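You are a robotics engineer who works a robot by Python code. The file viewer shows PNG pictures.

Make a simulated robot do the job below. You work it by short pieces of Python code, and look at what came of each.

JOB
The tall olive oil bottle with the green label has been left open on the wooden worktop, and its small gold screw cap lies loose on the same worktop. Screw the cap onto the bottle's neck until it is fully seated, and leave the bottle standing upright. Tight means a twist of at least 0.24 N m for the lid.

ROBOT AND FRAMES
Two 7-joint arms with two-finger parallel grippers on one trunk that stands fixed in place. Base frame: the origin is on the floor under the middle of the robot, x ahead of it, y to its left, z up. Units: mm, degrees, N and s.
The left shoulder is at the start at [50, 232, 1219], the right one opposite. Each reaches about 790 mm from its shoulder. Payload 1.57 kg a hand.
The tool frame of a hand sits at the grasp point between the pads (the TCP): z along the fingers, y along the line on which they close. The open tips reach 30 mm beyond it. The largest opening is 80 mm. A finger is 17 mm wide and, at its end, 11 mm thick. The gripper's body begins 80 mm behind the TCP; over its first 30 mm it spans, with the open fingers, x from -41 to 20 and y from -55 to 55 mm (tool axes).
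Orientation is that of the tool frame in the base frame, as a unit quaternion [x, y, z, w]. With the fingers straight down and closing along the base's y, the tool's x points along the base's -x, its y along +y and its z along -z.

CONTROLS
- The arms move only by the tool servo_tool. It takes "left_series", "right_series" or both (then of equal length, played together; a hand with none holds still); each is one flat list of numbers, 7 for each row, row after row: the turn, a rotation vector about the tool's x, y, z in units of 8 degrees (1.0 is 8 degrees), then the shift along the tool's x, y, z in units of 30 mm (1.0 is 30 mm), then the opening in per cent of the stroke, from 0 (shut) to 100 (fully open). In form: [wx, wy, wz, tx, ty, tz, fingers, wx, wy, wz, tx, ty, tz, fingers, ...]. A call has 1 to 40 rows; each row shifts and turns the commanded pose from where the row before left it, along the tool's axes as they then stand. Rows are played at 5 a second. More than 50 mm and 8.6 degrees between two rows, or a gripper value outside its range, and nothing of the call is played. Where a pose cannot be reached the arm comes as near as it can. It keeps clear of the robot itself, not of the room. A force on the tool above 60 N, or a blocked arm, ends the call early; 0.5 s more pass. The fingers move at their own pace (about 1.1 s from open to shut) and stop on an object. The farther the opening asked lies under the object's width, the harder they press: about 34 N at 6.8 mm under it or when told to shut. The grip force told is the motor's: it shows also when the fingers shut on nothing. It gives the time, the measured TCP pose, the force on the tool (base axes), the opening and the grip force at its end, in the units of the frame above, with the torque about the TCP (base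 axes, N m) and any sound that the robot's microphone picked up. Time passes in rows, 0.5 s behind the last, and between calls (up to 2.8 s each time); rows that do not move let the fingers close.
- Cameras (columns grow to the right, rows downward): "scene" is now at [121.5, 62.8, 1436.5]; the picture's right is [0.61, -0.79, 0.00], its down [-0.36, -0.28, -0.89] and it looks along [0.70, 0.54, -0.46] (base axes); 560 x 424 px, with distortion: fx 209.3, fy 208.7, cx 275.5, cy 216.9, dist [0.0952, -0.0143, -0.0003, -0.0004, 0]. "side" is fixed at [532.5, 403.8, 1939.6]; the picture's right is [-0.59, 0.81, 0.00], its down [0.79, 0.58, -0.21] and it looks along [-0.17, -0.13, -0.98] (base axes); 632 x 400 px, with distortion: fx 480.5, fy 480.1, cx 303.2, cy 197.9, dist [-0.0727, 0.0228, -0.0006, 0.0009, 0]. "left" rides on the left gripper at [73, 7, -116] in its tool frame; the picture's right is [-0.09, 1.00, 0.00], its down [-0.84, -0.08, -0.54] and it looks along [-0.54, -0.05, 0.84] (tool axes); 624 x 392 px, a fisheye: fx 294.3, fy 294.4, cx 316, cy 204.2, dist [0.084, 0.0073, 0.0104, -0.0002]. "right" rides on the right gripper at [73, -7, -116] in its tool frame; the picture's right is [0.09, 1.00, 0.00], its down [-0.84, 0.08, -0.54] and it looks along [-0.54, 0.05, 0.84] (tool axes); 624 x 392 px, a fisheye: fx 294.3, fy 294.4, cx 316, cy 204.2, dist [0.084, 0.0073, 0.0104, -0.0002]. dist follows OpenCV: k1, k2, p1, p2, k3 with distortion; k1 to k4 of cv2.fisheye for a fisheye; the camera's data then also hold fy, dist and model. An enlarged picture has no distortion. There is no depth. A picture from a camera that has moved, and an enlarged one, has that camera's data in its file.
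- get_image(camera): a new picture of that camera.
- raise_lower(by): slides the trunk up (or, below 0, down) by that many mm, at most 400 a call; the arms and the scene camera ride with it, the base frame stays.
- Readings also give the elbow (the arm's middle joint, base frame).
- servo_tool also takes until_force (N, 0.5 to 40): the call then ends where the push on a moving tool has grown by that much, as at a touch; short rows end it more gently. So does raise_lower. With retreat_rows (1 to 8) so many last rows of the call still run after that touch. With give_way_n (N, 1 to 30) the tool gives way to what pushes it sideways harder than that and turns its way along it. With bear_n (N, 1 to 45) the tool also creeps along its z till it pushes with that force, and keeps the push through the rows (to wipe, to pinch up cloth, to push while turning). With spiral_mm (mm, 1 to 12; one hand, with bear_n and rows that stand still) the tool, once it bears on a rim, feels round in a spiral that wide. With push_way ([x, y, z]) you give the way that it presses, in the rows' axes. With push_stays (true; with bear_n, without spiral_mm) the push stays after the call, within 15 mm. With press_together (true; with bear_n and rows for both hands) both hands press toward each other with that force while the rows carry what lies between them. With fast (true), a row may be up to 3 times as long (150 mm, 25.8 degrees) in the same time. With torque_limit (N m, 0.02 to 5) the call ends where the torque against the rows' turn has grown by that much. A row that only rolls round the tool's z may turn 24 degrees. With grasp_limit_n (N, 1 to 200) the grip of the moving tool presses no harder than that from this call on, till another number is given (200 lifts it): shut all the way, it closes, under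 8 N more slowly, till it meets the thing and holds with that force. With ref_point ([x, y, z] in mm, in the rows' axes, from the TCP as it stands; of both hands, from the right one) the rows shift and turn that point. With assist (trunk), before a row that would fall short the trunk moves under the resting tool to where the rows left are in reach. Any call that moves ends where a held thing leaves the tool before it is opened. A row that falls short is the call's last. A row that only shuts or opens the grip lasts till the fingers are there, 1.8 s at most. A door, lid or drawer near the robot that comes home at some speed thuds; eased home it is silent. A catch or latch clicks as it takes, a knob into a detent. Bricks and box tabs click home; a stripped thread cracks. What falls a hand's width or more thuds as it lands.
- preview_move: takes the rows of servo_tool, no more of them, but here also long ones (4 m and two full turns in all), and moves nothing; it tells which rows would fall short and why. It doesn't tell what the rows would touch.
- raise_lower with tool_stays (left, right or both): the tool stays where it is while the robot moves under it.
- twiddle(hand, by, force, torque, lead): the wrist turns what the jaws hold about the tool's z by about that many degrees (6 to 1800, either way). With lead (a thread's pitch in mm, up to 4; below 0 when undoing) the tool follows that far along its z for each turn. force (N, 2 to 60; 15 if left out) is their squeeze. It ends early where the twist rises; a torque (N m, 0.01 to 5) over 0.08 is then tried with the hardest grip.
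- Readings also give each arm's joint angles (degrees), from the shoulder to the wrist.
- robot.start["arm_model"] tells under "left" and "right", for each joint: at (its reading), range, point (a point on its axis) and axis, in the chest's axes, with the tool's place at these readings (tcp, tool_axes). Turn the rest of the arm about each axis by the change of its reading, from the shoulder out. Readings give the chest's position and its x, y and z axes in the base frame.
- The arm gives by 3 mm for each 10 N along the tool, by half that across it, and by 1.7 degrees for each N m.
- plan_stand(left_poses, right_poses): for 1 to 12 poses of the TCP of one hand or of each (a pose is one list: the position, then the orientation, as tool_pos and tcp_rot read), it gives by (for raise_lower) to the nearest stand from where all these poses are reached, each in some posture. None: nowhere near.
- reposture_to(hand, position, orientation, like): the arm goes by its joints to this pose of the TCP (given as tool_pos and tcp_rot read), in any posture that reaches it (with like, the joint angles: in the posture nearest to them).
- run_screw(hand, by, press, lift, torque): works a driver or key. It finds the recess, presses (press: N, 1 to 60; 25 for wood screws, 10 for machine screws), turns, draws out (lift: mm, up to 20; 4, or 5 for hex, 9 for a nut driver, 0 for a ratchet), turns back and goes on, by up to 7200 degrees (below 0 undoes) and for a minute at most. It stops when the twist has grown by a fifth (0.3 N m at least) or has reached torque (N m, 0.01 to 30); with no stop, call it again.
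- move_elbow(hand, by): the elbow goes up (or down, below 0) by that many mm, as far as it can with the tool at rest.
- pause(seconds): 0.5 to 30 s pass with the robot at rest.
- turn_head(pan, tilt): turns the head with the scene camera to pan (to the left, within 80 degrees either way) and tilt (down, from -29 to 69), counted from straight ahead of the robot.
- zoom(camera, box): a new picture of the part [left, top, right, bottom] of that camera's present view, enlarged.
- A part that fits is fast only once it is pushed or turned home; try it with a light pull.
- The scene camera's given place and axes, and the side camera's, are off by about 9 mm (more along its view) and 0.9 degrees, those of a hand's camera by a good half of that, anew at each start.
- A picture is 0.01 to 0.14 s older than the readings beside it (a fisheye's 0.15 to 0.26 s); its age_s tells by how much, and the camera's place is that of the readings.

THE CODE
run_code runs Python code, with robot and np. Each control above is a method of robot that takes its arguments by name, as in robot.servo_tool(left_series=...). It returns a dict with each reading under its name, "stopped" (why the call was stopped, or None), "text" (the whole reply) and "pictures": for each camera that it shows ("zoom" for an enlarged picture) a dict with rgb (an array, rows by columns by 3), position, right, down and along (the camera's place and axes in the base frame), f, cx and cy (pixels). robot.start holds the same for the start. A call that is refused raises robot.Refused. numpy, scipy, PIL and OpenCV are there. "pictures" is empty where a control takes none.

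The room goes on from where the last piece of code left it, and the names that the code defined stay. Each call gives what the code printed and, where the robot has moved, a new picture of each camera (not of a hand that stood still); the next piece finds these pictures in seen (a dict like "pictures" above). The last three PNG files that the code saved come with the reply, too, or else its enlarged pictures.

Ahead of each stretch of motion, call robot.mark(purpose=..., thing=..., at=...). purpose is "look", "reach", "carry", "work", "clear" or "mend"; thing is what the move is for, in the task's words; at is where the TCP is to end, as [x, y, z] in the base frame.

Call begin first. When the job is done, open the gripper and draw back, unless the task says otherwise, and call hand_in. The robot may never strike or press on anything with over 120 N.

Request:
begin()

```text
The code runs in /workdir/runs/start0.
time_s: 0.0
left_tool_pos: [257.3, 319.3, 1345.0]
left_tcp_rot: [0.0, 1.0, 0.001, 0.001]
left_force: [0.1, -0.1, 0.4]
left_moment: [-0.01, 0.0, 0.01]
left_finger_gap: 80.1
left_grip_force: 0.1
left_joint angles: [7.2, 131.0, 35.2, 99.4, -36.6, 114.9, -146.9]
left_elbow: [39.6, 447.6, 1419.3]
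right_tool_pos: [344.3, 55.2, 1309.4]
right_tcp_rot: [0.001, 1.0, 0.0, 0.0]
right_force: [0.4, -0.3, -0.6]
right_moment: [0.01, 0.03, 0.01]
right_finger_gap: 80.0
right_grip_force: 0.1
right_joint angles: [135.2, -2.0, -89.4, 65.8, -47.1, 105.9, -105.5]
right_elbow: [257.8, -203.4, 1428.4]
trunk travel left (down, up): [-387.0, 55.0]
chest position: [-1.7, 0.1, 1218.7]
chest axes: [[1.0, 0.0002, 0.0], [-0.0002, 1.0, 0.0], [0.0, 0.0, 1.0]]
head pan, tilt: [37.6, 27.2]
at 0 s; pictures: scene, right, left, side
```

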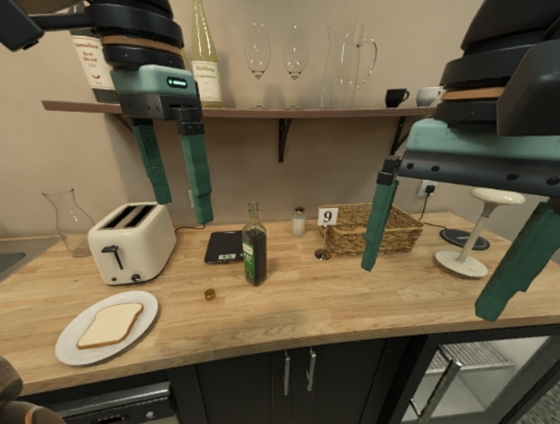

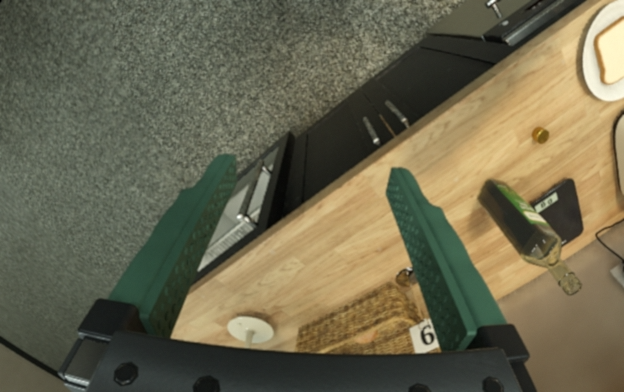

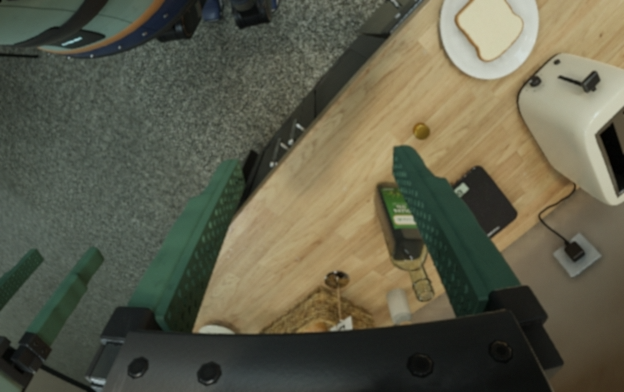

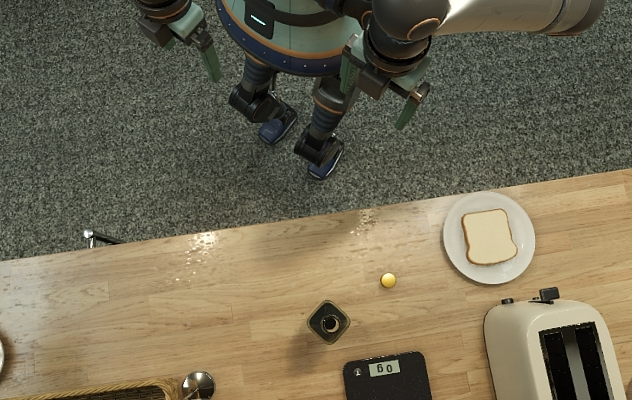

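```python
from PIL import Image
import json
S=robot.start
print([k for k in S.keys()])
for c,p in S['pictures'].items():
    print(c,{k:v for k,v in p.items() if k!='rgb'})
print(json.dumps(S['arm_model'],default=lambda o:o.tolist()))
z1=robot.zoom(camera='side',box=[290,255,410,355])
z2=robot.zoom(camera='scene',box=[190,190,300,310])
for z in (z1,z2):
    p=z['pictures']['zoom'];print({k:v for k,v in p.items() if k!='rgb'},p['rgb'].shape)
```

```text
['stopped', 'text', 'time_s', 'left_tool_pos', 'left_tcp_rot', 'left_force', 'left_moment', 'left_finger_gap', 'left_grip_force', 'left_joint angles', 'left_elbow', 'right_tool_pos', 'right_tcp_rot', 'right_force', 'right_moment', 'right_finger_gap', 'right_grip_force', 'right_joint angles', 'right_elbow', 'trunk travel left (down, up)', 'chest position', 'chest axes', 'head pan, tilt', 'pictures', 'arm_model']
scene {'position': array([ 121.5,   62.8, 1436.5]), 'right': array([ 0.6102, -0.7922,  0.    ]), 'down': array([-0.362 , -0.2789, -0.8895]), 'along': array([ 0.7047,  0.5428, -0.457 ]), 'f': 209.3, 'cx': 275.5, 'cy': 216.9, 'fy': 208.7, 'dist': array([ 0.0952, -0.0143, -0.0003, -0.0004,  0.    ]), 'model': 'radial', 'age_s': 0.038}
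right {'position': array([ 269.5,   46.8, 1424.9]), 'right': array([-9.000e-02,  9.959e-01,  5.000e-04]), 'down': array([0.8359, 0.0753, 0.5438]), 'along': array([ 0.5416,  0.0494, -0.8392]), 'f': 294.3, 'cx': 316.0, 'cy': 204.2, 'fy': 294.4, 'dist': array([ 0.084 ,  0.0073,  0.0104, -0.0002]), 'model': 'fisheye', 'age_s': 0.201}
left {'position': array([ 184.5,  326.7, 1462.2]), 'right': array([9.070e-02, 9.959e-01, 6.000e-04]), 'down': array([ 0.8357, -0.0764,  0.5439]), 'along': array([ 0.5417, -0.0489, -0.8391]), 'f': 294.3, 'cx': 316.0, 'cy': 204.2, 'fy': 294.4, 'dist': array([ 0.084 ,  0.0073,  0.0104, -0.0002]), 'model': 'fisheye', 'age_s': 0.19}
side {'position': array([ 532.5,  403.8, 1939.6]), 'right': array([-0.5922,  0.8058,  0.    ]), 'down': array([ 0.7875,  0.5787, -0.2118]), 'along': array([-0.1707, -0.1254, -0.9773]), 'f': 480.5, 'cx': 303.2, 'cy': 197.9, 'fy': 480.1, 'dist': array([-0.0727,  0.0228, -0.0006,  0.0009,  0.    ]), 'model': 'radial', 'age_s': 0.016}
{"left": {"at": [7.16, 130.97, 35.19, 99.36, -36.56, 114.87, -146.86], "range": [[-66.0, 170.0], [-23.0, 147.0], [-147.0, 147.0], [2.0, 144.0], [-164.0, 164.0], [-115.0, 115.0], [-172.0, 172.0]], "point": [[50.0, 167.7, 0.0], [50.0, 232.1, 0.0], [42.8, 298.8, 57.5], [41.1, 446.9, 202.3], [111.2, 415.4, 255.2], [258.5, 319.3, 336.7], [258.5, 319.3, 281.7]], "axis": [[0.0, -1.0, 0.0], [0.9922, 0.0, 0.1246], [0.0817, -0.7551, -0.6505], [0.6487, 0.5358, -0.5404], [-0.7598, 0.4956, -0.4207], [0.5464, 0.8376, -0.0001], [-0.0001, 0.0001, 1.0]], "slides": [false, false, false, false, false, false, false], "tcp": [258.5, 319.3, 126.7], "tool_axes": [[-1.0, -0.0004, -0.0001], [-0.0004, 1.0, -0.0001], [0.0001, -0.0001, -1.0]]}, "right": {"at": [135.25, -2.03, -89.36, 65.78, -47.13, 105.91, -105.55], "range":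 [[-66.0, 170.0], [-23.0, 147.0], [-147.0, 147.0], [2.0, 144.0], [-164.0, 164.0], [-115.0, 115.0], [-172.0, 172.0]], "point": [[50.0, -167.7, 0.0], [50.0, -232.1, 0.0], [112.2, -229.0, 62.7], [256.6, -201.7, 208.7], [293.3, -124.8, 246.9], [343.4, 54.7, 300.2], [343.4, 54.7, 245.2]], "axis": [[0.0, -1.0, 0.0], [0.7101, 0.0, -0.7041], [0.7036, 0.0355, 0.7097], [-0.7098, -0.0112, 0.7043], [0.2587, 0.9259, 0.2754], [-0.9631, 0.2692, -0.0004], [0.0008, 0.0012, -1.0]], "slides": [false, false, false, false, false, false, false], "tcp": [343.5, 54.9, 90.2], "tool_axes": [[-1.0, 0.0012, -0.0008], [0.0012, 1.0, 0.0012], [0.0008, 0.0012, -1.0]]}}
{'position': array([ 532.5,  403.8, 1939.6]), 'right': array([-0.5922,  0.8058,  0.    ]), 'down': array([ 0.7875,  0.5787, -0.2118]), 'along': array([-0.1707, -0.1254, -0.9773]), 'f': 1867.1, 'cx': 132.1, 'cy': -222.4, 'age_s': 0.016} (396, 632, 3)
{'position': array([ 121.5,   62.8, 1436.5]), 'right': array([ 0.6102, -0.7922,  0.    ]), 'down': array([-0.362 , -0.2789, -0.8895]), 'along': array([ 0.7047,  0.5428, -0.457 ]), 'f': 741.4, 'cx': 385.5, 'cy': 95.0, 'age_s': 0.038} (420, 560, 3)
at 0 s; pictures: 002_zoom.png, 003_zoom.png
```

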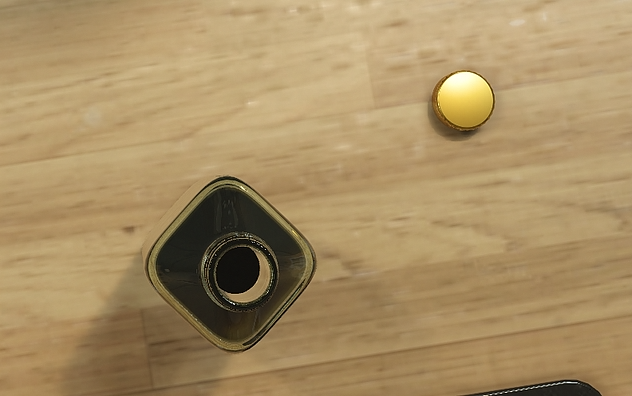

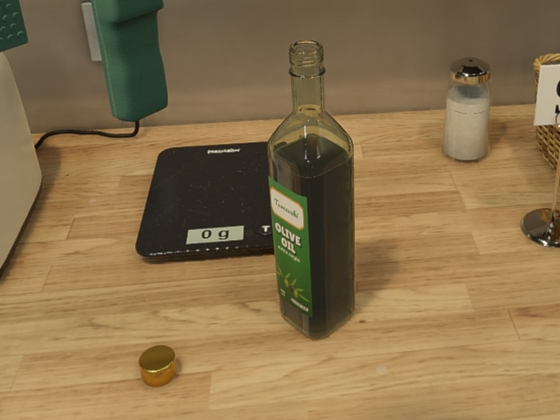

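```python
import cv2
from scipy.spatial.transform import Rotation as R
def Z(cam,box):
    p=robot.zoom(camera=cam,box=box)['pictures']['zoom']; return p
def ray(p,u,v):
    if 'dist' in p:
        K=np.array([[p['f'],0,p['cx']],[0,p['fy'],p['cy']],[0,0,1.]])
        pt=np.array([[[u,v]]],float)
        if p['model']=='fisheye': x,y=cv2.fisheye.undistortPoints(pt,K,np.array(p['dist']))[0,0]
        else: x,y=cv2.undistortPoints(pt,K,np.array(p['dist']))[0,0]
    else:
        x=(u-p['cx'])/p['f'];y=(v-p['cy'])/p['f']
    d=x*p['right']+y*p['down']+p['along']
    return np.array(p['position'],float),d/np.linalg.norm(d)
def tri(rs):
    A=np.zeros((3,3));b=np.zeros(3)
    for o,d in rs:
        M=np.eye(3)-np.outer(d,d);A+=M;b+=M@o
    x=np.linalg.solve(A,b)
    return x,[round(float(np.linalg.norm(np.cross(x-o,d))),1) for o,d in rs]
def onz(r,z):
    o,d=r;return o+d*(z-o[2])/d[2]
def proj(p,X):
    d=np.array(X,float)-p['position'];x=d@p['right'];y=d@p['down'];z=d@p['along']
    if 'dist' in p:
        K=np.array([[p['f'],0,p['cx']],[0,p['fy'],p['cy']],[0,0,1.]])
        if p['model']=='fisheye':
            return cv2.fisheye.distortPoints(np.array([[[x/z,y/z]]]),K,np.array(p['dist']))[0,0]
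        return cv2.projectPoints(np.array([[x,y,z]]),np.zeros(3),np.zeros(3),K,np.array(p['dist']))[0][0,0]
    return np.array([p['cx']+p['f']*x/z,p['cy']+p['f']*y/z])
def save(ps,name):
    h=max(p['rgb'].shape[0] for p in ps)
    im=np.concatenate([np.pad(p['rgb'],((0,h-p['rgb'].shape[0]),(0,0),(0,0))) for p in ps],1)
    Image.fromarray(im.astype(np.uint8)).save(name)
zs1=Z('scene',[235,192,275,222]); zs2=Z('scene',[190,279,230,309])
zr1=Z('right',[470,170,600,300]); zr2=Z('right',[510,115,574,155])
zl1=Z('left',[390,270,454,310]); zl2=Z('left',[390,110,454,150])
save([zs1,zs2],'a.png');save([zr1,zr2],'b.png');save([zl1,zl2],'c.png')
print([p['rgb'].shape for p in (zs1,zs2,zr1,zr2,zl1,zl2)])
```

```text
[(420, 560, 3), (420, 560, 3), (624, 624, 3), (624, 624, 3), (624, 624, 3), (624, 624, 3)]
at 0 s; pictures: a.png, b.png, c.png
```

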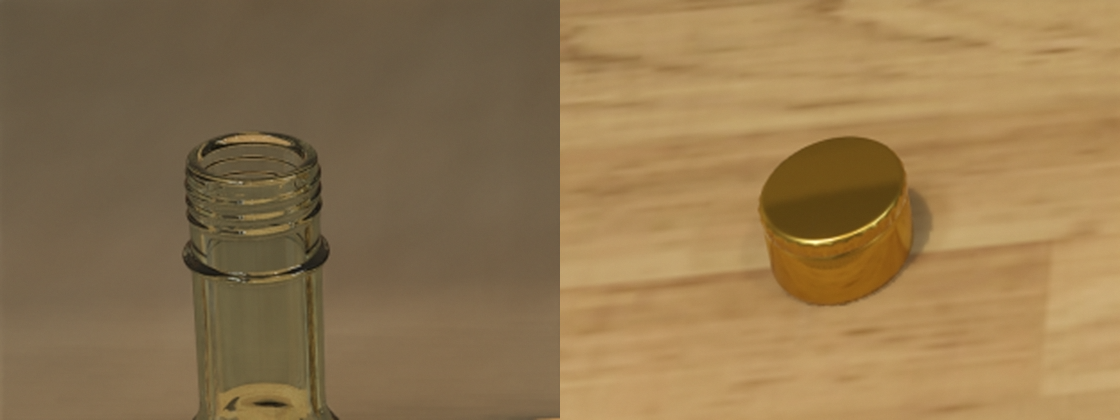

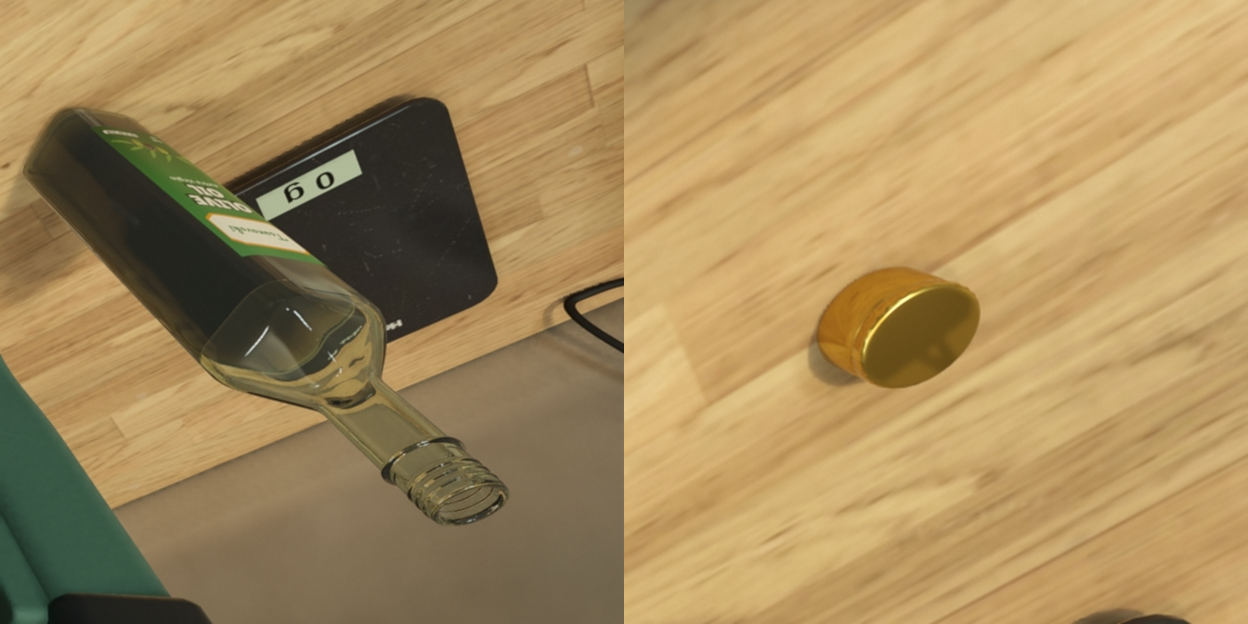

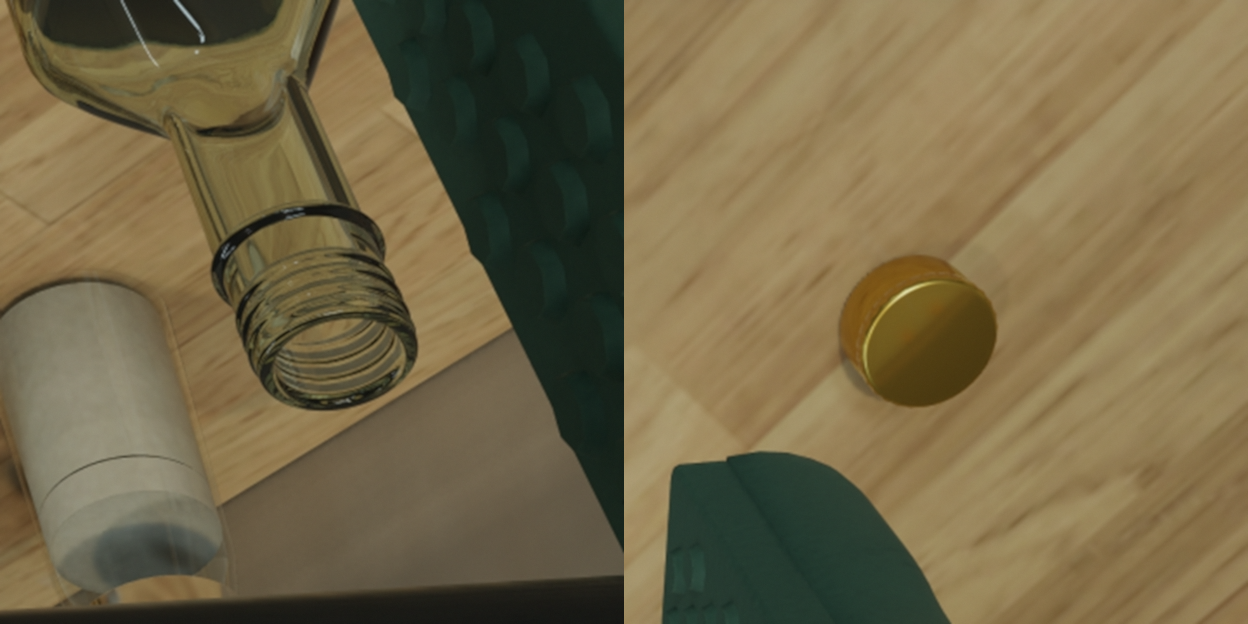

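```python
zd=z1['pictures']['zoom']; zsc=z2['pictures']['zoom']
cap_r=[ray(zd,465.5,99),ray(zs2,833-560,190),ray(zr2,920-624,336),ray(zl2,930-624,343)]
neck_r=[ray(zd,242,273),ray(zs1,252,156),ray(zr1,474,503),ray(zl1,340,360)]
for n,rs in (('cap',cap_r),('neck',neck_r)):
    print(n,tri(rs))
    import itertools
    for c in itertools.combinations(range(4),2):
        print('  ',c,tri([rs[i] for i in c]))
```

```text
cap (array([386.72191079, 524.21217573, 919.01902643]), [4.2, 4.9, 4.6, 2.7])
   (0, 1) (array([386.84916527, 525.86899376, 913.08583999]), [3.8, 3.8])
   (0, 2) (array([389.07673244, 523.09565119, 925.15899431]), [2.6, 2.6])
   (0, 3) (array([389.42774695, 523.89807401, 911.08309586]), [0.3, 0.3])
   (1, 2) (array([391.10932511, 542.11788953, 902.59770915]), [3.0, 3.0])
   (1, 3) (array([382.31404559, 520.40097056, 922.62322745]), [2.6, 2.6])
   (2, 3) (array([383.57479645, 517.48705301, 931.49377833]), [1.8, 1.8])
neck (array([ 531.62423467,  459.54044405, 1195.80599853]), [3.6, 4.9, 5.9, 2.2])
   (0, 1) (array([ 533.25196191,  460.45989812, 1189.97809853]), [2.5, 2.5])
   (0, 2) (array([ 532.34258457,  459.46837087, 1201.46962598]), [3.1, 3.1])
   (0, 3) (array([ 534.91818823,  458.5146161 , 1192.76890803]), [0.1, 0.1])
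   (1, 2) (array([ 531.15937266,  462.91051839, 1195.25145318]), [4.8, 4.8])
   (1, 3) (array([ 528.52828799,  457.31749547, 1194.65973736]), [2.4, 2.4])
   (2, 3) (array([ 524.28584612,  454.27969591, 1203.55028285]), [2.1, 2.1])
at 0 s; pictures: none, as the robot has not moved
```

```python
a=Z('scene',[20,0,460,330]); save([a],'a.png')
f1=Z('left',[190,130,290,230]); f2=Z('left',[360,120,460,220]); save([f1,f2],'b.png')
f3=Z('scene',[110,100,250,240]); f4=Z('side',[320,20,450,140]); save([f3,f4],'c.png')
for p in (a,f1,f2,f3,f4): print({k:v for k,v in p.items() if k!='rgb'},p['rgb'].shape)
```

```text
{'position': array([ 121.5,   62.8, 1436.5]), 'right': array([ 0.6102, -0.7922,  0.    ]), 'down': array([-0.362 , -0.2789, -0.8895]), 'along': array([ 0.7047,  0.5428, -0.457 ]), 'f': 281.8, 'cx': 319.3, 'cy': 271.3, 'age_s': 0.038} (420, 560, 3)
{'position': array([ 184.5,  326.7, 1462.2]), 'right': array([9.070e-02, 9.959e-01, 6.000e-04]), 'down': array([ 0.8357, -0.0764,  0.5439]), 'along': array([ 0.5417, -0.0489, -0.8391]), 'f': 1697.1, 'cx': 774.0, 'cy': 461.6, 'age_s': 0.19} (624, 624, 3)
{'position': array([ 184.5,  326.7, 1462.2]), 'right': array([9.070e-02, 9.959e-01, 6.000e-04]), 'down': array([ 0.8357, -0.0764,  0.5439]), 'along': array([ 0.5417, -0.0489, -0.8391]), 'f': 1637.4, 'cx': -246.7, 'cy': 519.6, 'age_s': 0.19} (624, 624, 3)
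{'position': array([ 121.5,   62.8, 1436.5]), 'right': array([ 0.6102, -0.7922,  0.    ]), 'down': array([-0.362 , -0.2789, -0.8895]), 'along': array([ 0.7047,  0.5428, -0.457 ]), 'f': 641.2, 'cx': 559.1, 'cy': 349.1, 'age_s': 0.038} (420, 560, 3)
{'position': array([ 532.5,  403.8, 1939.6]), 'right': array([-0.5922,  0.8058,  0.    ]), 'down': array([ 0.7875,  0.5787, -0.2118]), 'along': array([-0.1707, -0.1254, -0.9773]), 'f': 1549.8, 'cx': 48.7, 'cy': 582.7, 'age_s': 0.016} (396, 632, 3)
at 0 s; pictures: a.png, b.png, c.png
```

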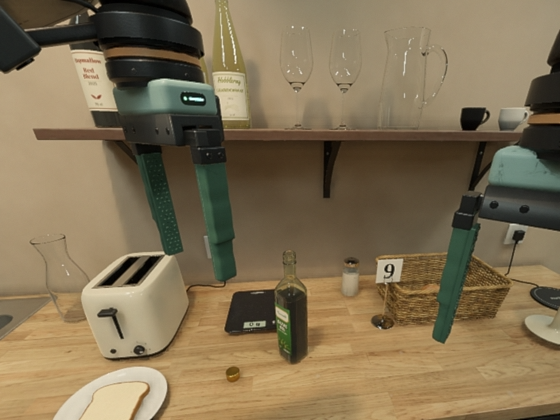

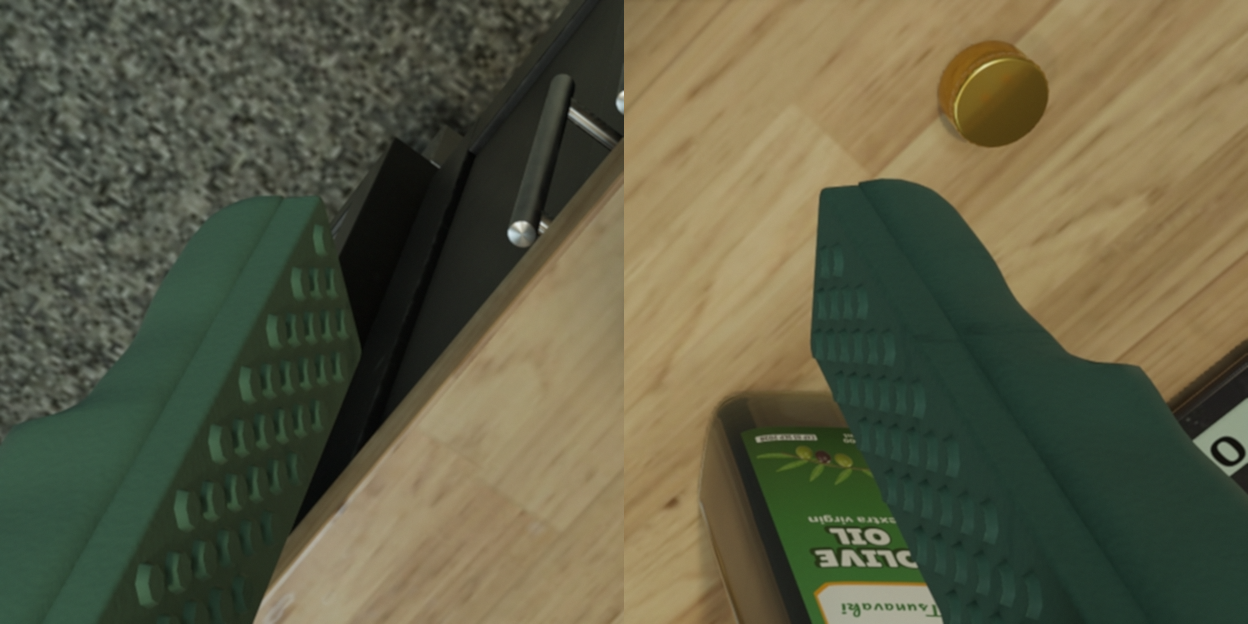

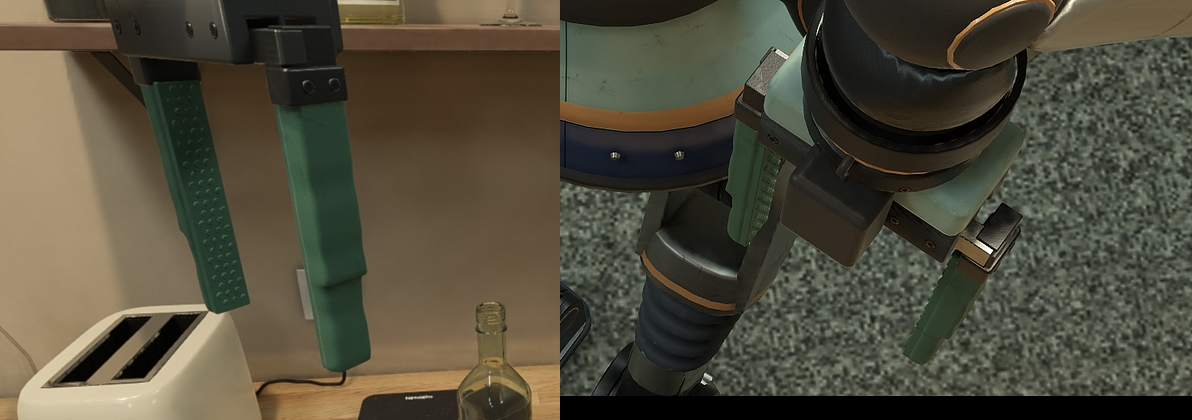

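```python
np.set_printoptions(precision=2,suppress=True)
# wall line from worktop back edge in scene zoom
w1=onz(ray(zsc,170,122),900); w2=onz(ray(zsc,520,104),900); print('wall',w1,w2)
sd=S['pictures']['side']
e1=onz(ray(sd,5,260),900); e2=onz(ray(sd,625,170),900); print('front',e1,e2)
t=(e2-e1)/np.linalg.norm(e2-e1); n=np.array([t[1],-t[0],0]); print('n',n, 'front',e1@n,'wall',w1@n,w2@n,'bottle',np.array([532,460,0])@n)
def onplane(r,n,c):
    o,d=r;return o+d*(c-o@n)/(d@n)
zsh=Z('scene',[250,95,330,170]); save([zsh],'a.png')
# finger tip corners in tool frame
def toolT(r,h='left'): return np.array(r[h+'_tool_pos'],float),R.from_quat(r[h+'_tcp_rot']).as_matrix()
P0,R0=toolT(S)
for p,(u,v) in ((f1,(321,196)),(f1,(361,353)),(f2,(821-624,188)),(f2,(811-624,352))):
    o,d=ray(p,u,v); o=R0.T@(o-P0); d=R0.T@d; print(o,onz((o,d),30))
print(robot.plan_stand(right_poses=[[532,460,1050]+list(R.from_matrix(np.array([[0,0,1],[np.sin(.96),-np.cos(.96),0],[np.cos(.96),np.sin(.96),0]]).T).as_quat())])['text'])
```

```text
wall [685.14 899.14 900.  ] [1051.61  516.61  900.  ]
front [ 855.81 -178.38  900.  ] [-141.49  829.62  900.  ]
n [0.71 0.7  0.  ] front 482.9118179860367 wall 1119.4345556658861 1110.9049713723762 bottle 701.7117629146271
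[  72.57    7.63 -117.33] [ 11.24 -40.91  30.  ]
[  72.57    7.63 -117.33] [ -5.68 -40.91  30.  ]
[  72.57    7.63 -117.33] [11.31 43.99 30.  ]
[  72.57    7.63 -117.33] [-6.1  43.96 30.  ]
by: None
at 0 s; pictures: scene, side, a.png
```

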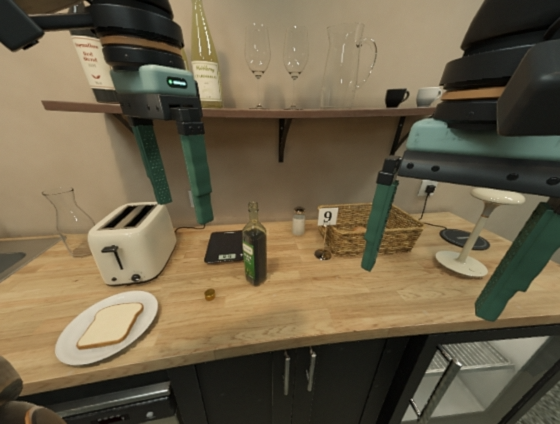

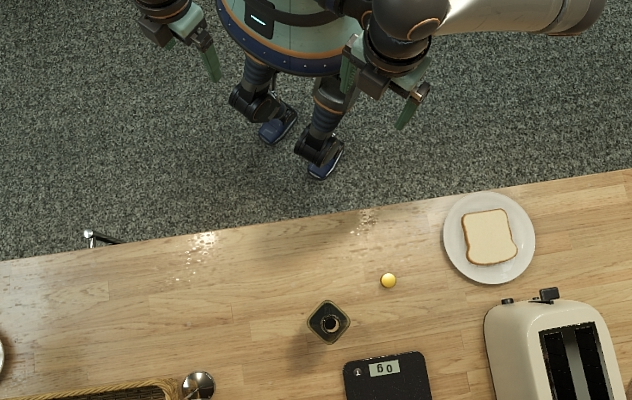

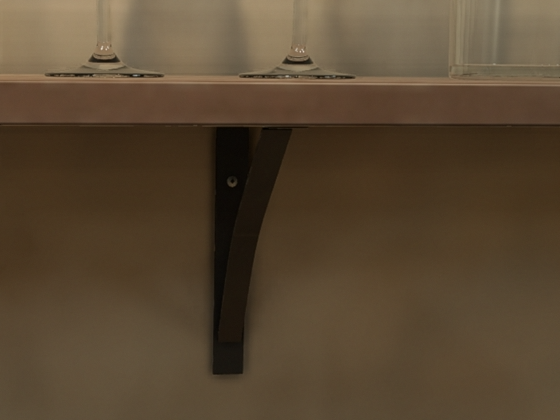

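```python
b0=onplane(ray(zsh,228,373),n,1115); print('bracket foot',b0)
b1=onplane(ray(zsh,285,128),t,b0@t); print('bracket front',b1,b1@n)
def projN(p,X):
    d=X-p['position'];x=d@p['right'];y=d@p['down'];z=d@p['along']
    if 'dist' in p:
        K=np.array([[p['f'],0,p['cx']],[0,p['fy'],p['cy']],[0,0,1.]])
        if p['model']=='fisheye':
            return cv2.fisheye.distortPoints(np.stack([x/z,y/z],-1).reshape(-1,1,2),K,np.array(p['dist'])).reshape(X.shape[:-1]+(2,))
        return cv2.projectPoints(np.stack([x,y,z],-1).reshape(-1,3),np.zeros(3),np.zeros(3),K,np.array(p['dist']))[0].reshape(X.shape[:-1]+(2,))
    return np.stack([p['cx']+p['f']*x/z,p['cy']+p['f']*y/z],-1)
X0,X1,Y0,Y1,RES=100,800,100,800,0.5
gx,gy=np.meshgrid(np.arange(X0,X1,RES),np.arange(Y0,Y1,RES))
G=np.stack([gx,gy,np.full_like(gx,900.)],-1)
def tiles(cam,base,size=110,step=90):
    H,W=base['rgb'].shape[:2]
    g=G[::20,::20].reshape(-1,3); g=g[(g@n>490)&((g-base['position'])@base['along']>20)]
    uv=projN(base,g); out=[]
    sy=size if base['model']=='fisheye' else int(size*H/W); sty=int(step*sy/size)
    for u in list(range(0,W-size,step))+[W-size]:
        for v in list(range(0,H-sy,sty))+[H-sy]:
            if ((uv[:,0]>u)&(uv[:,0]<u+size)&(uv[:,1]>v)&(uv[:,1]<v+sy)).sum()>5:
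                out.append(Z(cam,[u,v,u+size,v+sy]))
    return out
def ortho(ts):
    im=np.zeros(G.shape,np.uint8); best=np.full(G.shape[:2],-1.)
    for p in ts:
        uv=projN(p,G).astype(np.float32);H,W=p['rgb'].shape[:2]
        m=np.minimum(np.minimum(uv[...,0],W-1-uv[...,0]),np.minimum(uv[...,1],H-1-uv[...,1]))
        m[((G-p['position'])@p['along'])<5]=-1
        w=cv2.remap(p['rgb'],uv[...,0],uv[...,1],cv2.INTER_LINEAR)
        k=(m>best)&(m>0); im[k]=w[k]; best[k]=m[k]
    return im
import time;t0=time.time()
T0={c:tiles(c,S['pictures'][c],130,115) for c in ('scene','side','left','right')}
print({c:len(v) for c,v in T0.items()},time.time()-t0)
O0={c:ortho(v) for c,v in T0.items()}
im=np.concatenate([np.concatenate([O0['scene'],O0['side']],1),np.concatenate([O0['left'],O0['right']],1)],0)
Image.fromarray(im).resize((1400,1400)).save('a.png')
```

```text
bracket foot [ 925.31  650.09 1214.54]
bracket front [ 773.94  500.33 1403.58] 902.067622165551
{'scene': 10, 'side': 20, 'left': 17, 'right': 15} 77.70589447021484
at 0 s; pictures: a.png
```

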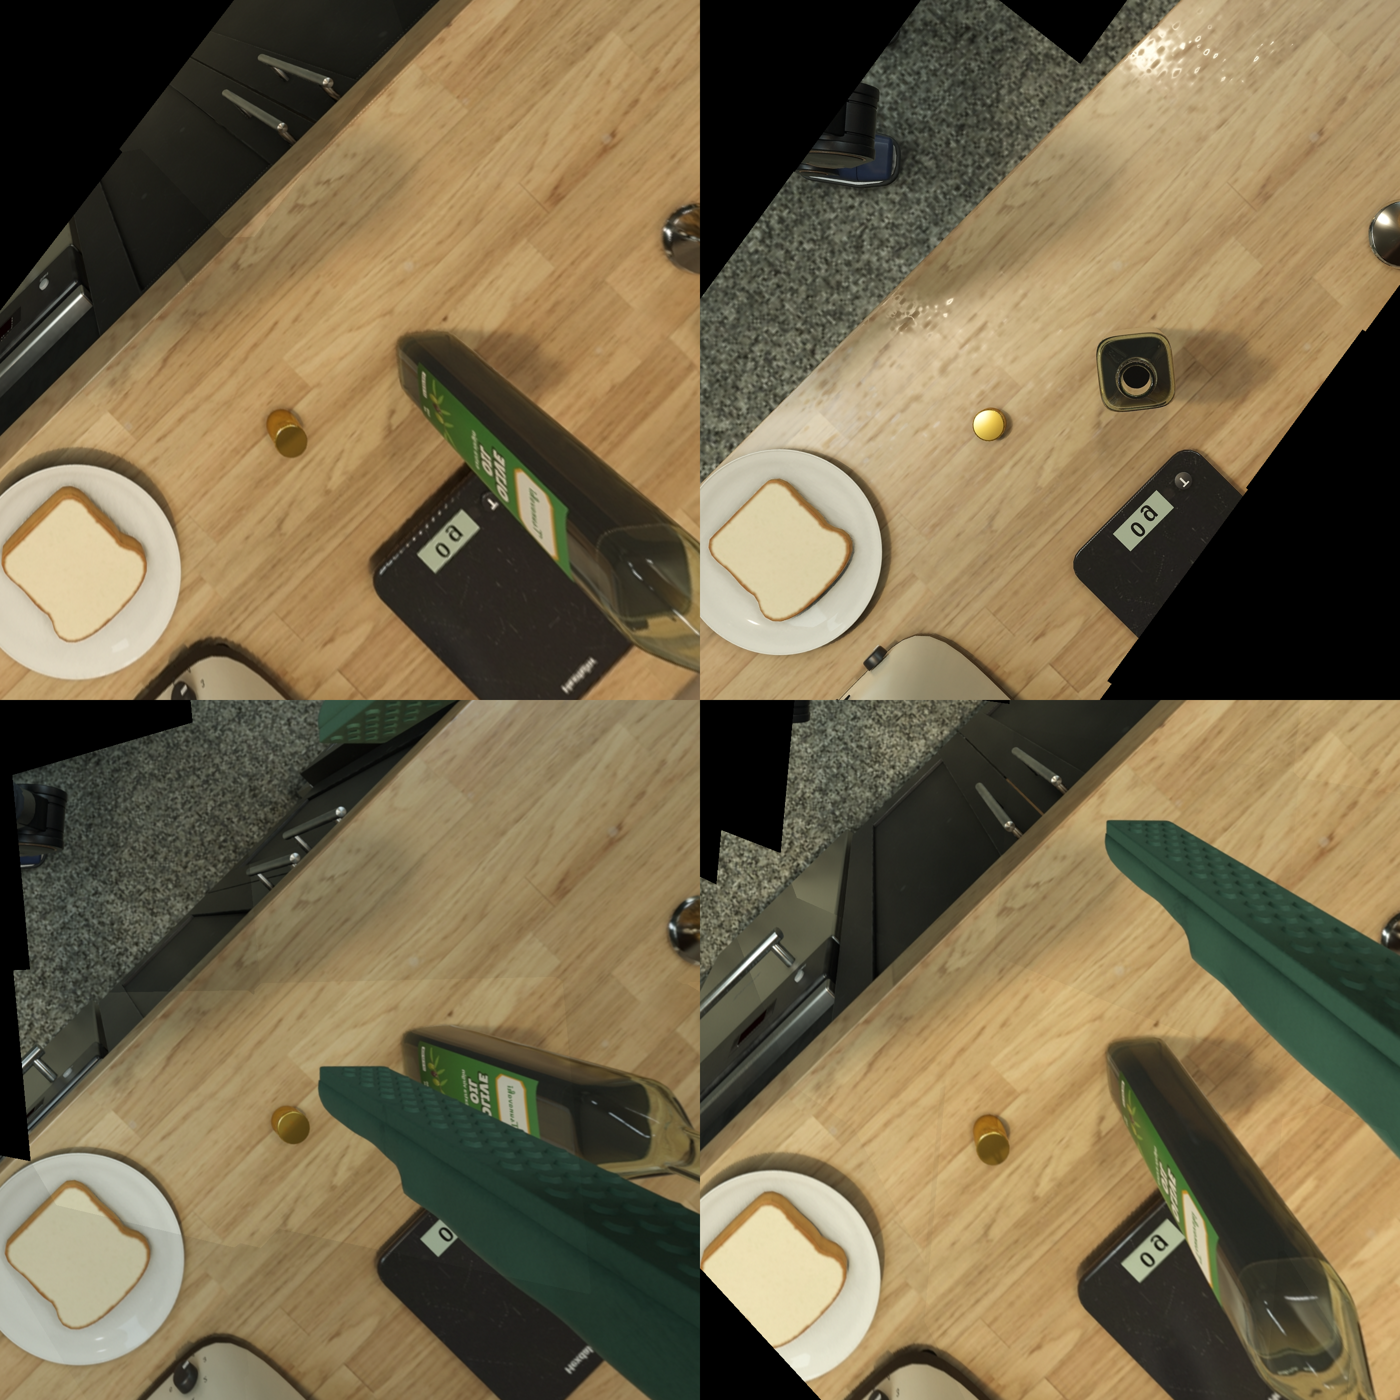

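```python
def hp(im):
    g=np.log(cv2.cvtColor(im,cv2.COLOR_RGB2GRAY).astype(np.float32)+5)
    return cv2.GaussianBlur(g,(0,0),1.2)-cv2.GaussianBlur(g,(0,0),7)
def wood(im):
    h=cv2.cvtColor(cv2.GaussianBlur(im,(0,0),2),cv2.COLOR_RGB2HSV)
    m=(h[...,0]>10)&(h[...,0]<24)&(h[...,1]>70)&(h[...,1]<165)&(h[...,2]>95)&((G@n)>495)
    return m
def match(A,B,hw=36,sr=50,step=60,thr=0.65):
    a,b=hp(A),hp(B);ma,mb=wood(A),wood(B);out={}
    for y in range(hw+sr,A.shape[0]-hw-sr,step):
        for x in range(hw+sr,A.shape[1]-hw-sr,step):
            if ma[y-hw:y+hw+1,x-hw:x+hw+1].mean()<0.995: continue
            c=cv2.matchTemplate(b[y-hw-sr:y+hw+sr+1,x-hw-sr:x+hw+sr+1],a[y-hw:y+hw+1,x-hw:x+hw+1],cv2.TM_CCOEFF_NORMED)
            j,i=np.unravel_index(c.argmax(),c.shape)
            if c[j,i]<thr or min(i,j)==0 or max(i,j)==2*sr: continue
            g=np.array([c[j,i+1]-c[j,i-1],c[j+1,i]-c[j-1,i]])/2
            hxy=(c[j+1,i+1]+c[j-1,i-1]-c[j+1,i-1]-c[j-1,i+1])/4
            Hh=np.array([[c[j,i+1]+c[j,i-1]-2*c[j,i],hxy],[hxy,c[j+1,i]+c[j-1,i]-2*c[j,i]]])
            dd=-np.linalg.solve(Hh,g)
            xb,yb=x+i-sr+dd[0],y+j-sr+dd[1]
            if mb[int(yb)-hw:int(yb)+hw,int(xb)-hw:int(xb)+hw].mean()<0.995: continue
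            out[(x,y)]=(xb,yb,c[j,i])
    return out
g2w=lambda x,y:np.array([X0+x*RES,Y0+y*RES,900.])
def camR(p):
    M=np.stack([p['right'],p['down'],p['along']],1);U,_,V=np.linalg.svd(M);return U@V
def pose(p): return np.array(p['position'],float),camR(p)
# observations: (point id, camera name, nominal pos, nominal R, unit dir in camera axes, sigma rad)
OBS=[];PT={}
def addray(pid,cam,p,d,sig):
    o,Rc=pose(p);OBS.append((pid,cam,o,Rc,Rc.T@d/np.linalg.norm(d),sig))
def addplane(cam,p,M):
    for k,(xb,yb,c) in M.items():
        if k not in PT:
            PT[k]=g2w(*k); addray(k,'side',T0['side'][0],PT[k]-T0['side'][0]['position'],3e-4)
        addray(k,cam,p,g2w(xb,yb)-p['position'],0.3/np.linalg.norm(g2w(xb,yb)-p['position']))
for c in ('scene','left','right'):
    M=match(O0['side'],O0[c]); 
    A_=np.array(list(M.keys()),float);B_=np.array([v[:2] for v in M.values()])
    H,inl=cv2.findHomography(A_,B_,cv2.RANSAC,1.5)
    e=cv2.perspectiveTransform(A_[None],H)[0]-B_
    print(c,len(M),inl.sum(),(B_-A_).mean(0)*RES,e[inl[:,0]>0].std(0)*RES)
    M={k:v for (k,v),i in zip(M.items(),inl[:,0]) if i}
    addplane(c,T0[c][0],M)
g1=Z('scene',[150,175,230,235]); g2=Z('scene',[345,235,405,280]);g3=Z('scene',[460,285,520,330])
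g4=Z('side',[385,100,440,135]); g5=Z('side',[185,52,240,87])
g6=Z('right',[180,125,280,225]); g7=Z('right',[355,140,455,240])
save([g1,g2,g3],'a.png');save([g4,g5],'b.png');save([g6,g7],'c.png')
```

```text
scene 138 131 [-8.97  1.88] [0.14 0.16]
left 125 119 [-3.38 -3.53] [0.16 0.18]
right 101 89 [0.59 6.97] [0.2  0.26]
at 0 s; pictures: a.png, b.png, c.png
```

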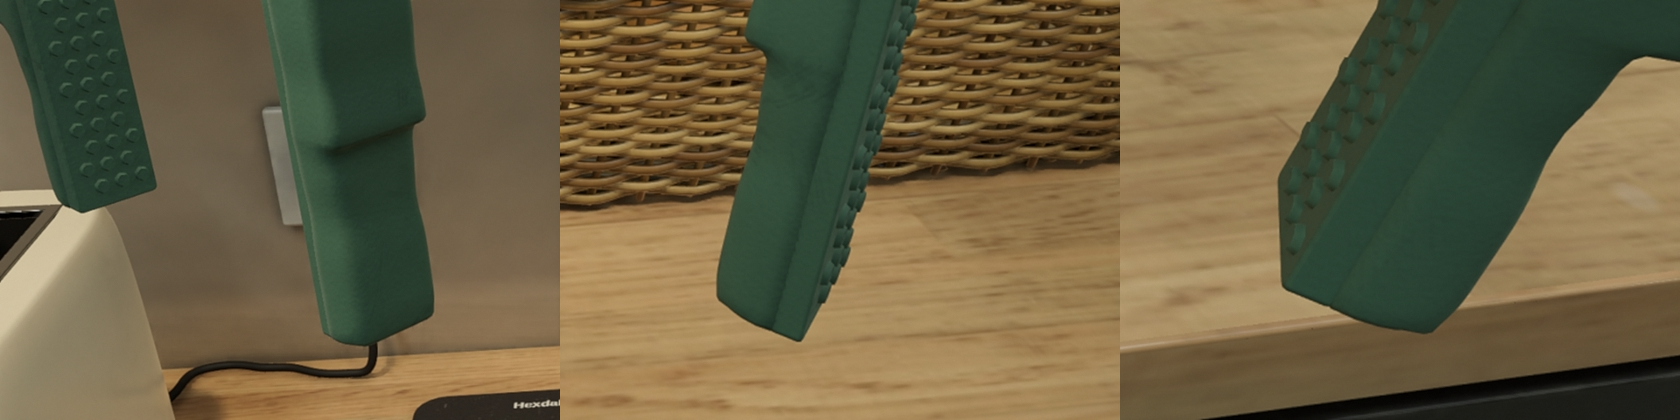

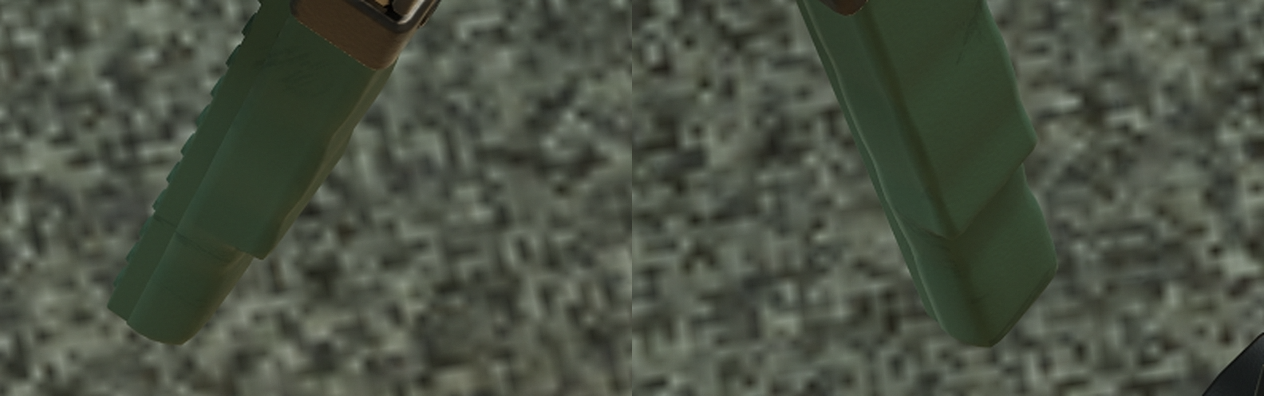

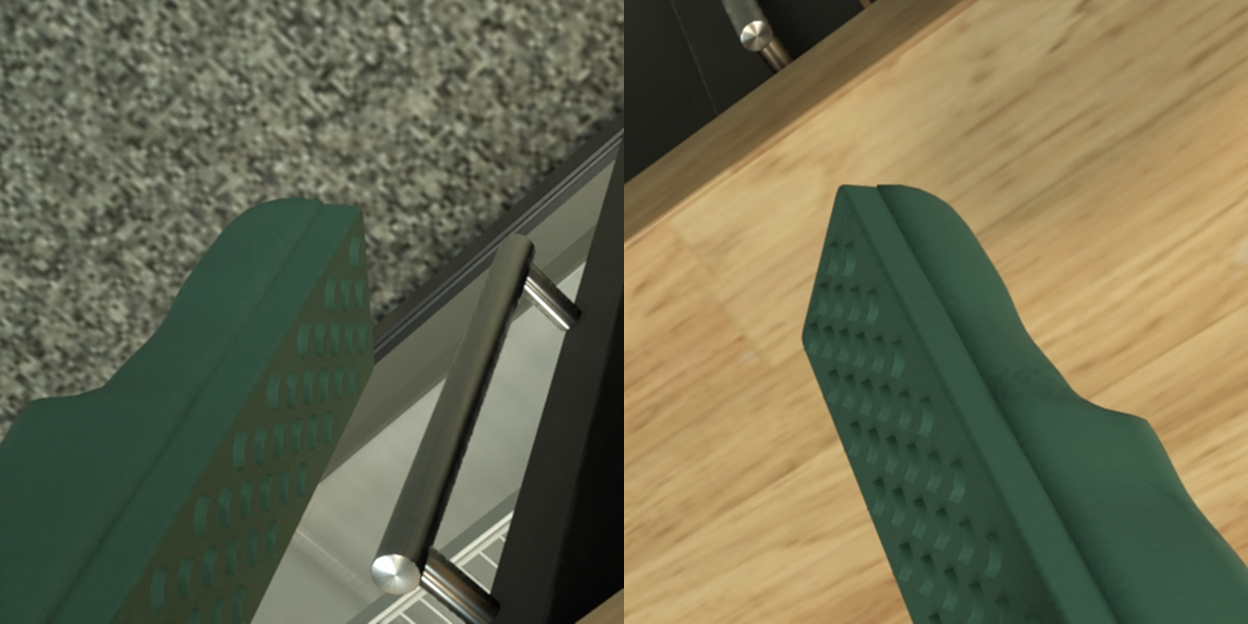

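```python
from scipy.optimize import least_squares
P0r,R0r=toolT(S,'right')
FO=[] # (cam,pic,u,v,toolP,toolR,sx,sy,gap)
def fo(cam,p,u,v,P,Rm,sx,sy,gap=80,sig=0.3):
    o,d=ray(p,u,v);o,Rc=pose(p);FO.append((cam,o,Rc,Rc.T@d,P,Rm,sx,sy,gap,sig))
Pl=np.array([257.2,319.5,1345.6]);Rl=np.diag([-1.,1,-1]);Pr=np.array([342.7,54.6,1309.0]);Rr=np.array(S['arm_model']['right']['tool_axes']).T
fo('scene',g1,82,212,Pl,Rl,1,1,sig=.7);fo('scene',g1,157,189,Pl,Rl,-1,1,sig=.7)
fo('scene',g2,241,342,Pr,Rr,1,1,sig=.9);fo('scene',g3,162,287,Pr,Rr,1,-1,sig=.9);fo('scene',g3,158,178,Pr,Rr,-1,-1,sig=.9)
fo('side',g4,107,307,Pl,Rl,-1,1,sig=.7)
for p,u,v,sx,sy in ((f1,321,196,1,-1),(f1,361,353,-1,-1),(f2,197,188,1,1),(f2,187,352,-1,1)): fo('left',p,u,v,Pl,Rl,sx,sy)
for p,u,v,sx,sy in ((g6,361,207,1,-1),(g6,374,360,-1,-1),(g7,216,185,1,1),(g7,178,340,-1,1)): fo('right',p,u,v,Pr,Rr,sx,sy)
FREE={}
for nm,rs,ps in (('cap',cap_r,(zd,zs2,zr2,zl2)),('neck',neck_r,(zd,zs1,zr1,zl1))):
    FREE[nm]=tri(rs)[0]
    for c,r_,p in zip(('side','scene','right','left'),rs,ps): addray(nm,c,p,r_[1],5e-4)
CAMS=['scene','side','left','right']
def BA(verbose=True):
    ks=list(PT.keys());fk=list(FREE.keys());idx={k:i for i,k in enumerate(ks+fk)}
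    pi=np.array([idx[o[0]] for o in OBS]);ci=np.array([CAMS.index(o[1]) for o in OBS])
    oo=np.array([o[2] for o in OBS]);RR=np.array([o[3] for o in OBS]);dd=np.array([o[4] for o in OBS]);sg=np.array([o[5] for o in OBS])
    views=sorted(set(tuple(o) for o in oo)|set(tuple(f[1]) for f in FO));vi=np.array([views.index(tuple(o)) for o in oo]);nv=len(views)
    def unpack(x):
        C=x[:24].reshape(4,6);zt,w,g,tz=x[24:28];V=x[28:28+6*nv].reshape(nv,6);k=28+6*nv
        F=x[k:k+3*len(fk)].reshape(-1,3);Q=x[k+3*len(fk):].reshape(-1,2)
        return C,zt,w,g,tz,V,F,Q
    def res(x,split=False):
        C,zt,w,g,tz,V,F,Q=unpack(x)
        Xs=np.concatenate([np.c_[Q,np.full(len(Q),zt)],F])
        cc=C[ci]+V[vi]
        o=oo+np.einsum('nij,nj->ni',RR,cc[:,:3]);d=np.einsum('nij,nj->ni',RR,R.from_rotvec(np.radians(cc[:,3:])).apply(dd))
        v=Xs[pi]-o;v/=np.linalg.norm(v,axis=1)[:,None]
        r1=((v-d)/sg[:,None])
        r2=[]
        for cam,o,Rc,d,P,Rm,sx,sy,gap,sig in FO:
            c=C[CAMS.index(cam)]+V[views.index(tuple(o))];o=o+Rc@c[:3];d=Rc@R.from_rotvec(np.radians(c[3:])).apply(d)
            r2.append(np.cross(P+Rm@np.array([sx*w,sy*(gap/2+g),tz])-o,d)/sig)
        r3=np.concatenate([(C[:2]/[5,5,8,.55,.55,.55]).ravel(),(C[2:]/[3,3,5,.35,.35,.35]).ravel(),[(w-8.4)/.5,(g-.8)/.8,(tz-30)/.6],(V/[.5,.5,.5,.03,.03,.03]).ravel()])
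        if split: return r1,np.array(r2),r3
        return np.concatenate([r1.ravel(),np.ravel(r2),r3])
    x0=np.concatenate([np.zeros(24),[900,8.4,.8,30],np.zeros(6*nv),np.ravel([FREE[k] for k in fk]),np.ravel([PT[k][:2] for k in ks])])
    s=least_squares(res,x0,loss='soft_l1',f_scale=1.5,x_scale='jac',max_nfev=40)
    C,zt,w,g,tz,V,F,Q=unpack(s.x);sd_=np.sqrt(np.diag(np.linalg.inv(s.jac.T@s.jac)));E=unpack(sd_)
    r1,r2,r3=res(s.x,True)
    if verbose:
        print('C',C,'\nzt',zt,E[1],'w,g,tz',w,g,tz,'rms',r1.std());print('V',V)
        for k,f,e in zip(fk,F,E[6]): print(k,f,e)
        print('finger res',np.linalg.norm(r2,axis=1))
    return dict(C=dict(zip(CAMS,C)),zt=zt,F=dict(zip(fk,F)),V=dict(zip(views,V)),w=w,g=g,tz=tz)
B=BA()
def fix(p,cam):
    o,Rc=pose(p);c=B['C'][cam]+B['V'].get(tuple(o),0);q=dict(p);M=Rc@R.from_rotvec(np.radians(c[3:])).as_matrix()
    q['position']=o+Rc@c[:3];q['right'],q['down'],q['along']=M.T;return q
```

```text
C [[-2.32 -7.13  6.78 -0.22  0.64 -0.23]
 [ 1.13 -4.19  0.79  0.09 -0.16 -0.22]
 [-1.97  1.27  6.1  -0.21  0.3  -0.06]
 [ 3.13 -0.72  7.31  0.38 -0.23  0.34]] 
zt 908.5519659420571 0.9957458501697922 w,g,tz 8.166350874402388 1.047081489307031 29.94862151959437 rms 0.2879069318688506
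V [[-0.02 -0.05  0.02 -0.    0.   -0.  ]
 [-0.05  0.03  0.05 -0.    0.   -0.  ]
 [ 0.07 -0.02  0.05  0.   -0.    0.  ]
 [ 0.01 -0.04  0.    0.   -0.   -0.  ]]
cap [387.61 517.05 927.68] [0.65 0.73 1.14]
neck [ 530.31  454.78 1197.17] [0.63 0.59 0.82]
finger res [0.34 0.53 0.47 0.23 0.23 1.06 0.23 0.07 0.82 0.91 0.51 1.99 0.43 0.81]
at 0 s; pictures: none, as the robot has not moved
```

```python
def circ(c,r,z,N=90):
    a=np.linspace(0,2*np.pi,N,endpoint=False);return np.c_[c[0]+r*np.cos(a),c[1]+r*np.sin(a),np.full(N,z)]
def draw(p,cam,sets,k=1):
    q=fix(p,cam);im=cv2.resize(p['rgb'],None,fx=k,fy=k,interpolation=cv2.INTER_CUBIC).copy()
    for X in sets:
        for u,v in (projN(q,np.array(X,float))+.5)*k-.5:
            if abs(u)<5000 and abs(v)<5000: cv2.circle(im,(int(round(u*16)),int(round(v*16))),14,(255,0,0),-1,cv2.LINE_AA,4)
    return {'rgb':im}
cp=B['F']['cap'];nk=B['F']['neck']
cs=[circ(cp,15.6,cp[2],36),circ(cp,15.6,B['zt'],36)]
ns=[circ(nk,13.3,nk[2],36),circ(nk,15.7,nk[2]-24,36)]
save([draw(zs2,'scene',cs),draw(zl2,'left',cs),draw(zr2,'right',cs)],'a.png')
save([draw(zs1,'scene',ns),draw(zl1,'left',ns),draw(zd,'side',ns+cs)],'b.png')
def Rdown(az):
    a=np.radians(az);x=np.array([np.cos(a),np.sin(a),0]);z=np.array([0,0,-1.]);return np.stack([x,np.cross(z,x),z],1)
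def rows(P,Rm,path):
    out=[]
    for Q,Rq,g in path:
        w=np.degrees(R.from_matrix(Rm.T@Rq).as_rotvec())/8;tt=Rm.T@(np.array(Q)-P)/30
        out+=[float(v) for v in (*w,*tt,g)];P,Rm=np.array(Q,float),Rq
    return out
def prof(N,ramp=3):
    v=np.ones(N)
    for i in range(ramp): v[i]=min(v[i],(i+1)/(ramp+1));v[N-1-i]=min(v[N-1-i],(i+1)/(ramp+1))
    return np.cumsum(v)/v.sum()
def bez(ps,s):
    ps=[np.array(p,float) for p in ps]
    while len(ps)>1: ps=[a*(1-s)+b*s for a,b in zip(ps[:-1],ps[1:])]
    return ps[0]
hover=np.array([cp[0],cp[1],985.])
path1=[(bez([Pl,[350,470,1260],[cp[0],cp[1],1120],hover],s),Rdown(180+225*s),100-35*s) for s in prof(30,3)]
r1=rows(Pl,Rl,path1)
print(robot.preview_move(left_series=r1)['text'])
long=[path1[i] for i in range(2,30,3)]+[([cp[0],cp[1],941.5],Rdown(45),65),([cp[0],cp[1],1150],Rdown(100),65),([nk[0],nk[1],1250],Rdown(170),65),([nk[0],nk[1],1220],Rdown(170),65)]+[([nk[0],nk[1],1218],Rdown(170-40*i),65) for i in range(1,9)]
print(robot.preview_move(left_series=rows(Pl,Rl,long))['text'])
print(robot.plan_stand(left_poses=[[nk[0],nk[1],1255]+list(R.from_matrix(Rdown(170)).as_quat())])['text'])
```

```text
every row is in reach
left hand would fall short: row 13 (row 13: joint 2, 6 at its end (1 is at the shoulder); short by 9.0 mm and 3.0 degrees; another posture of the arm reaches the last pose; with assist the robot looks for a place from which the rows are in reach)
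by: None
at 0 s; pictures: scene, side, a.png, b.png
```

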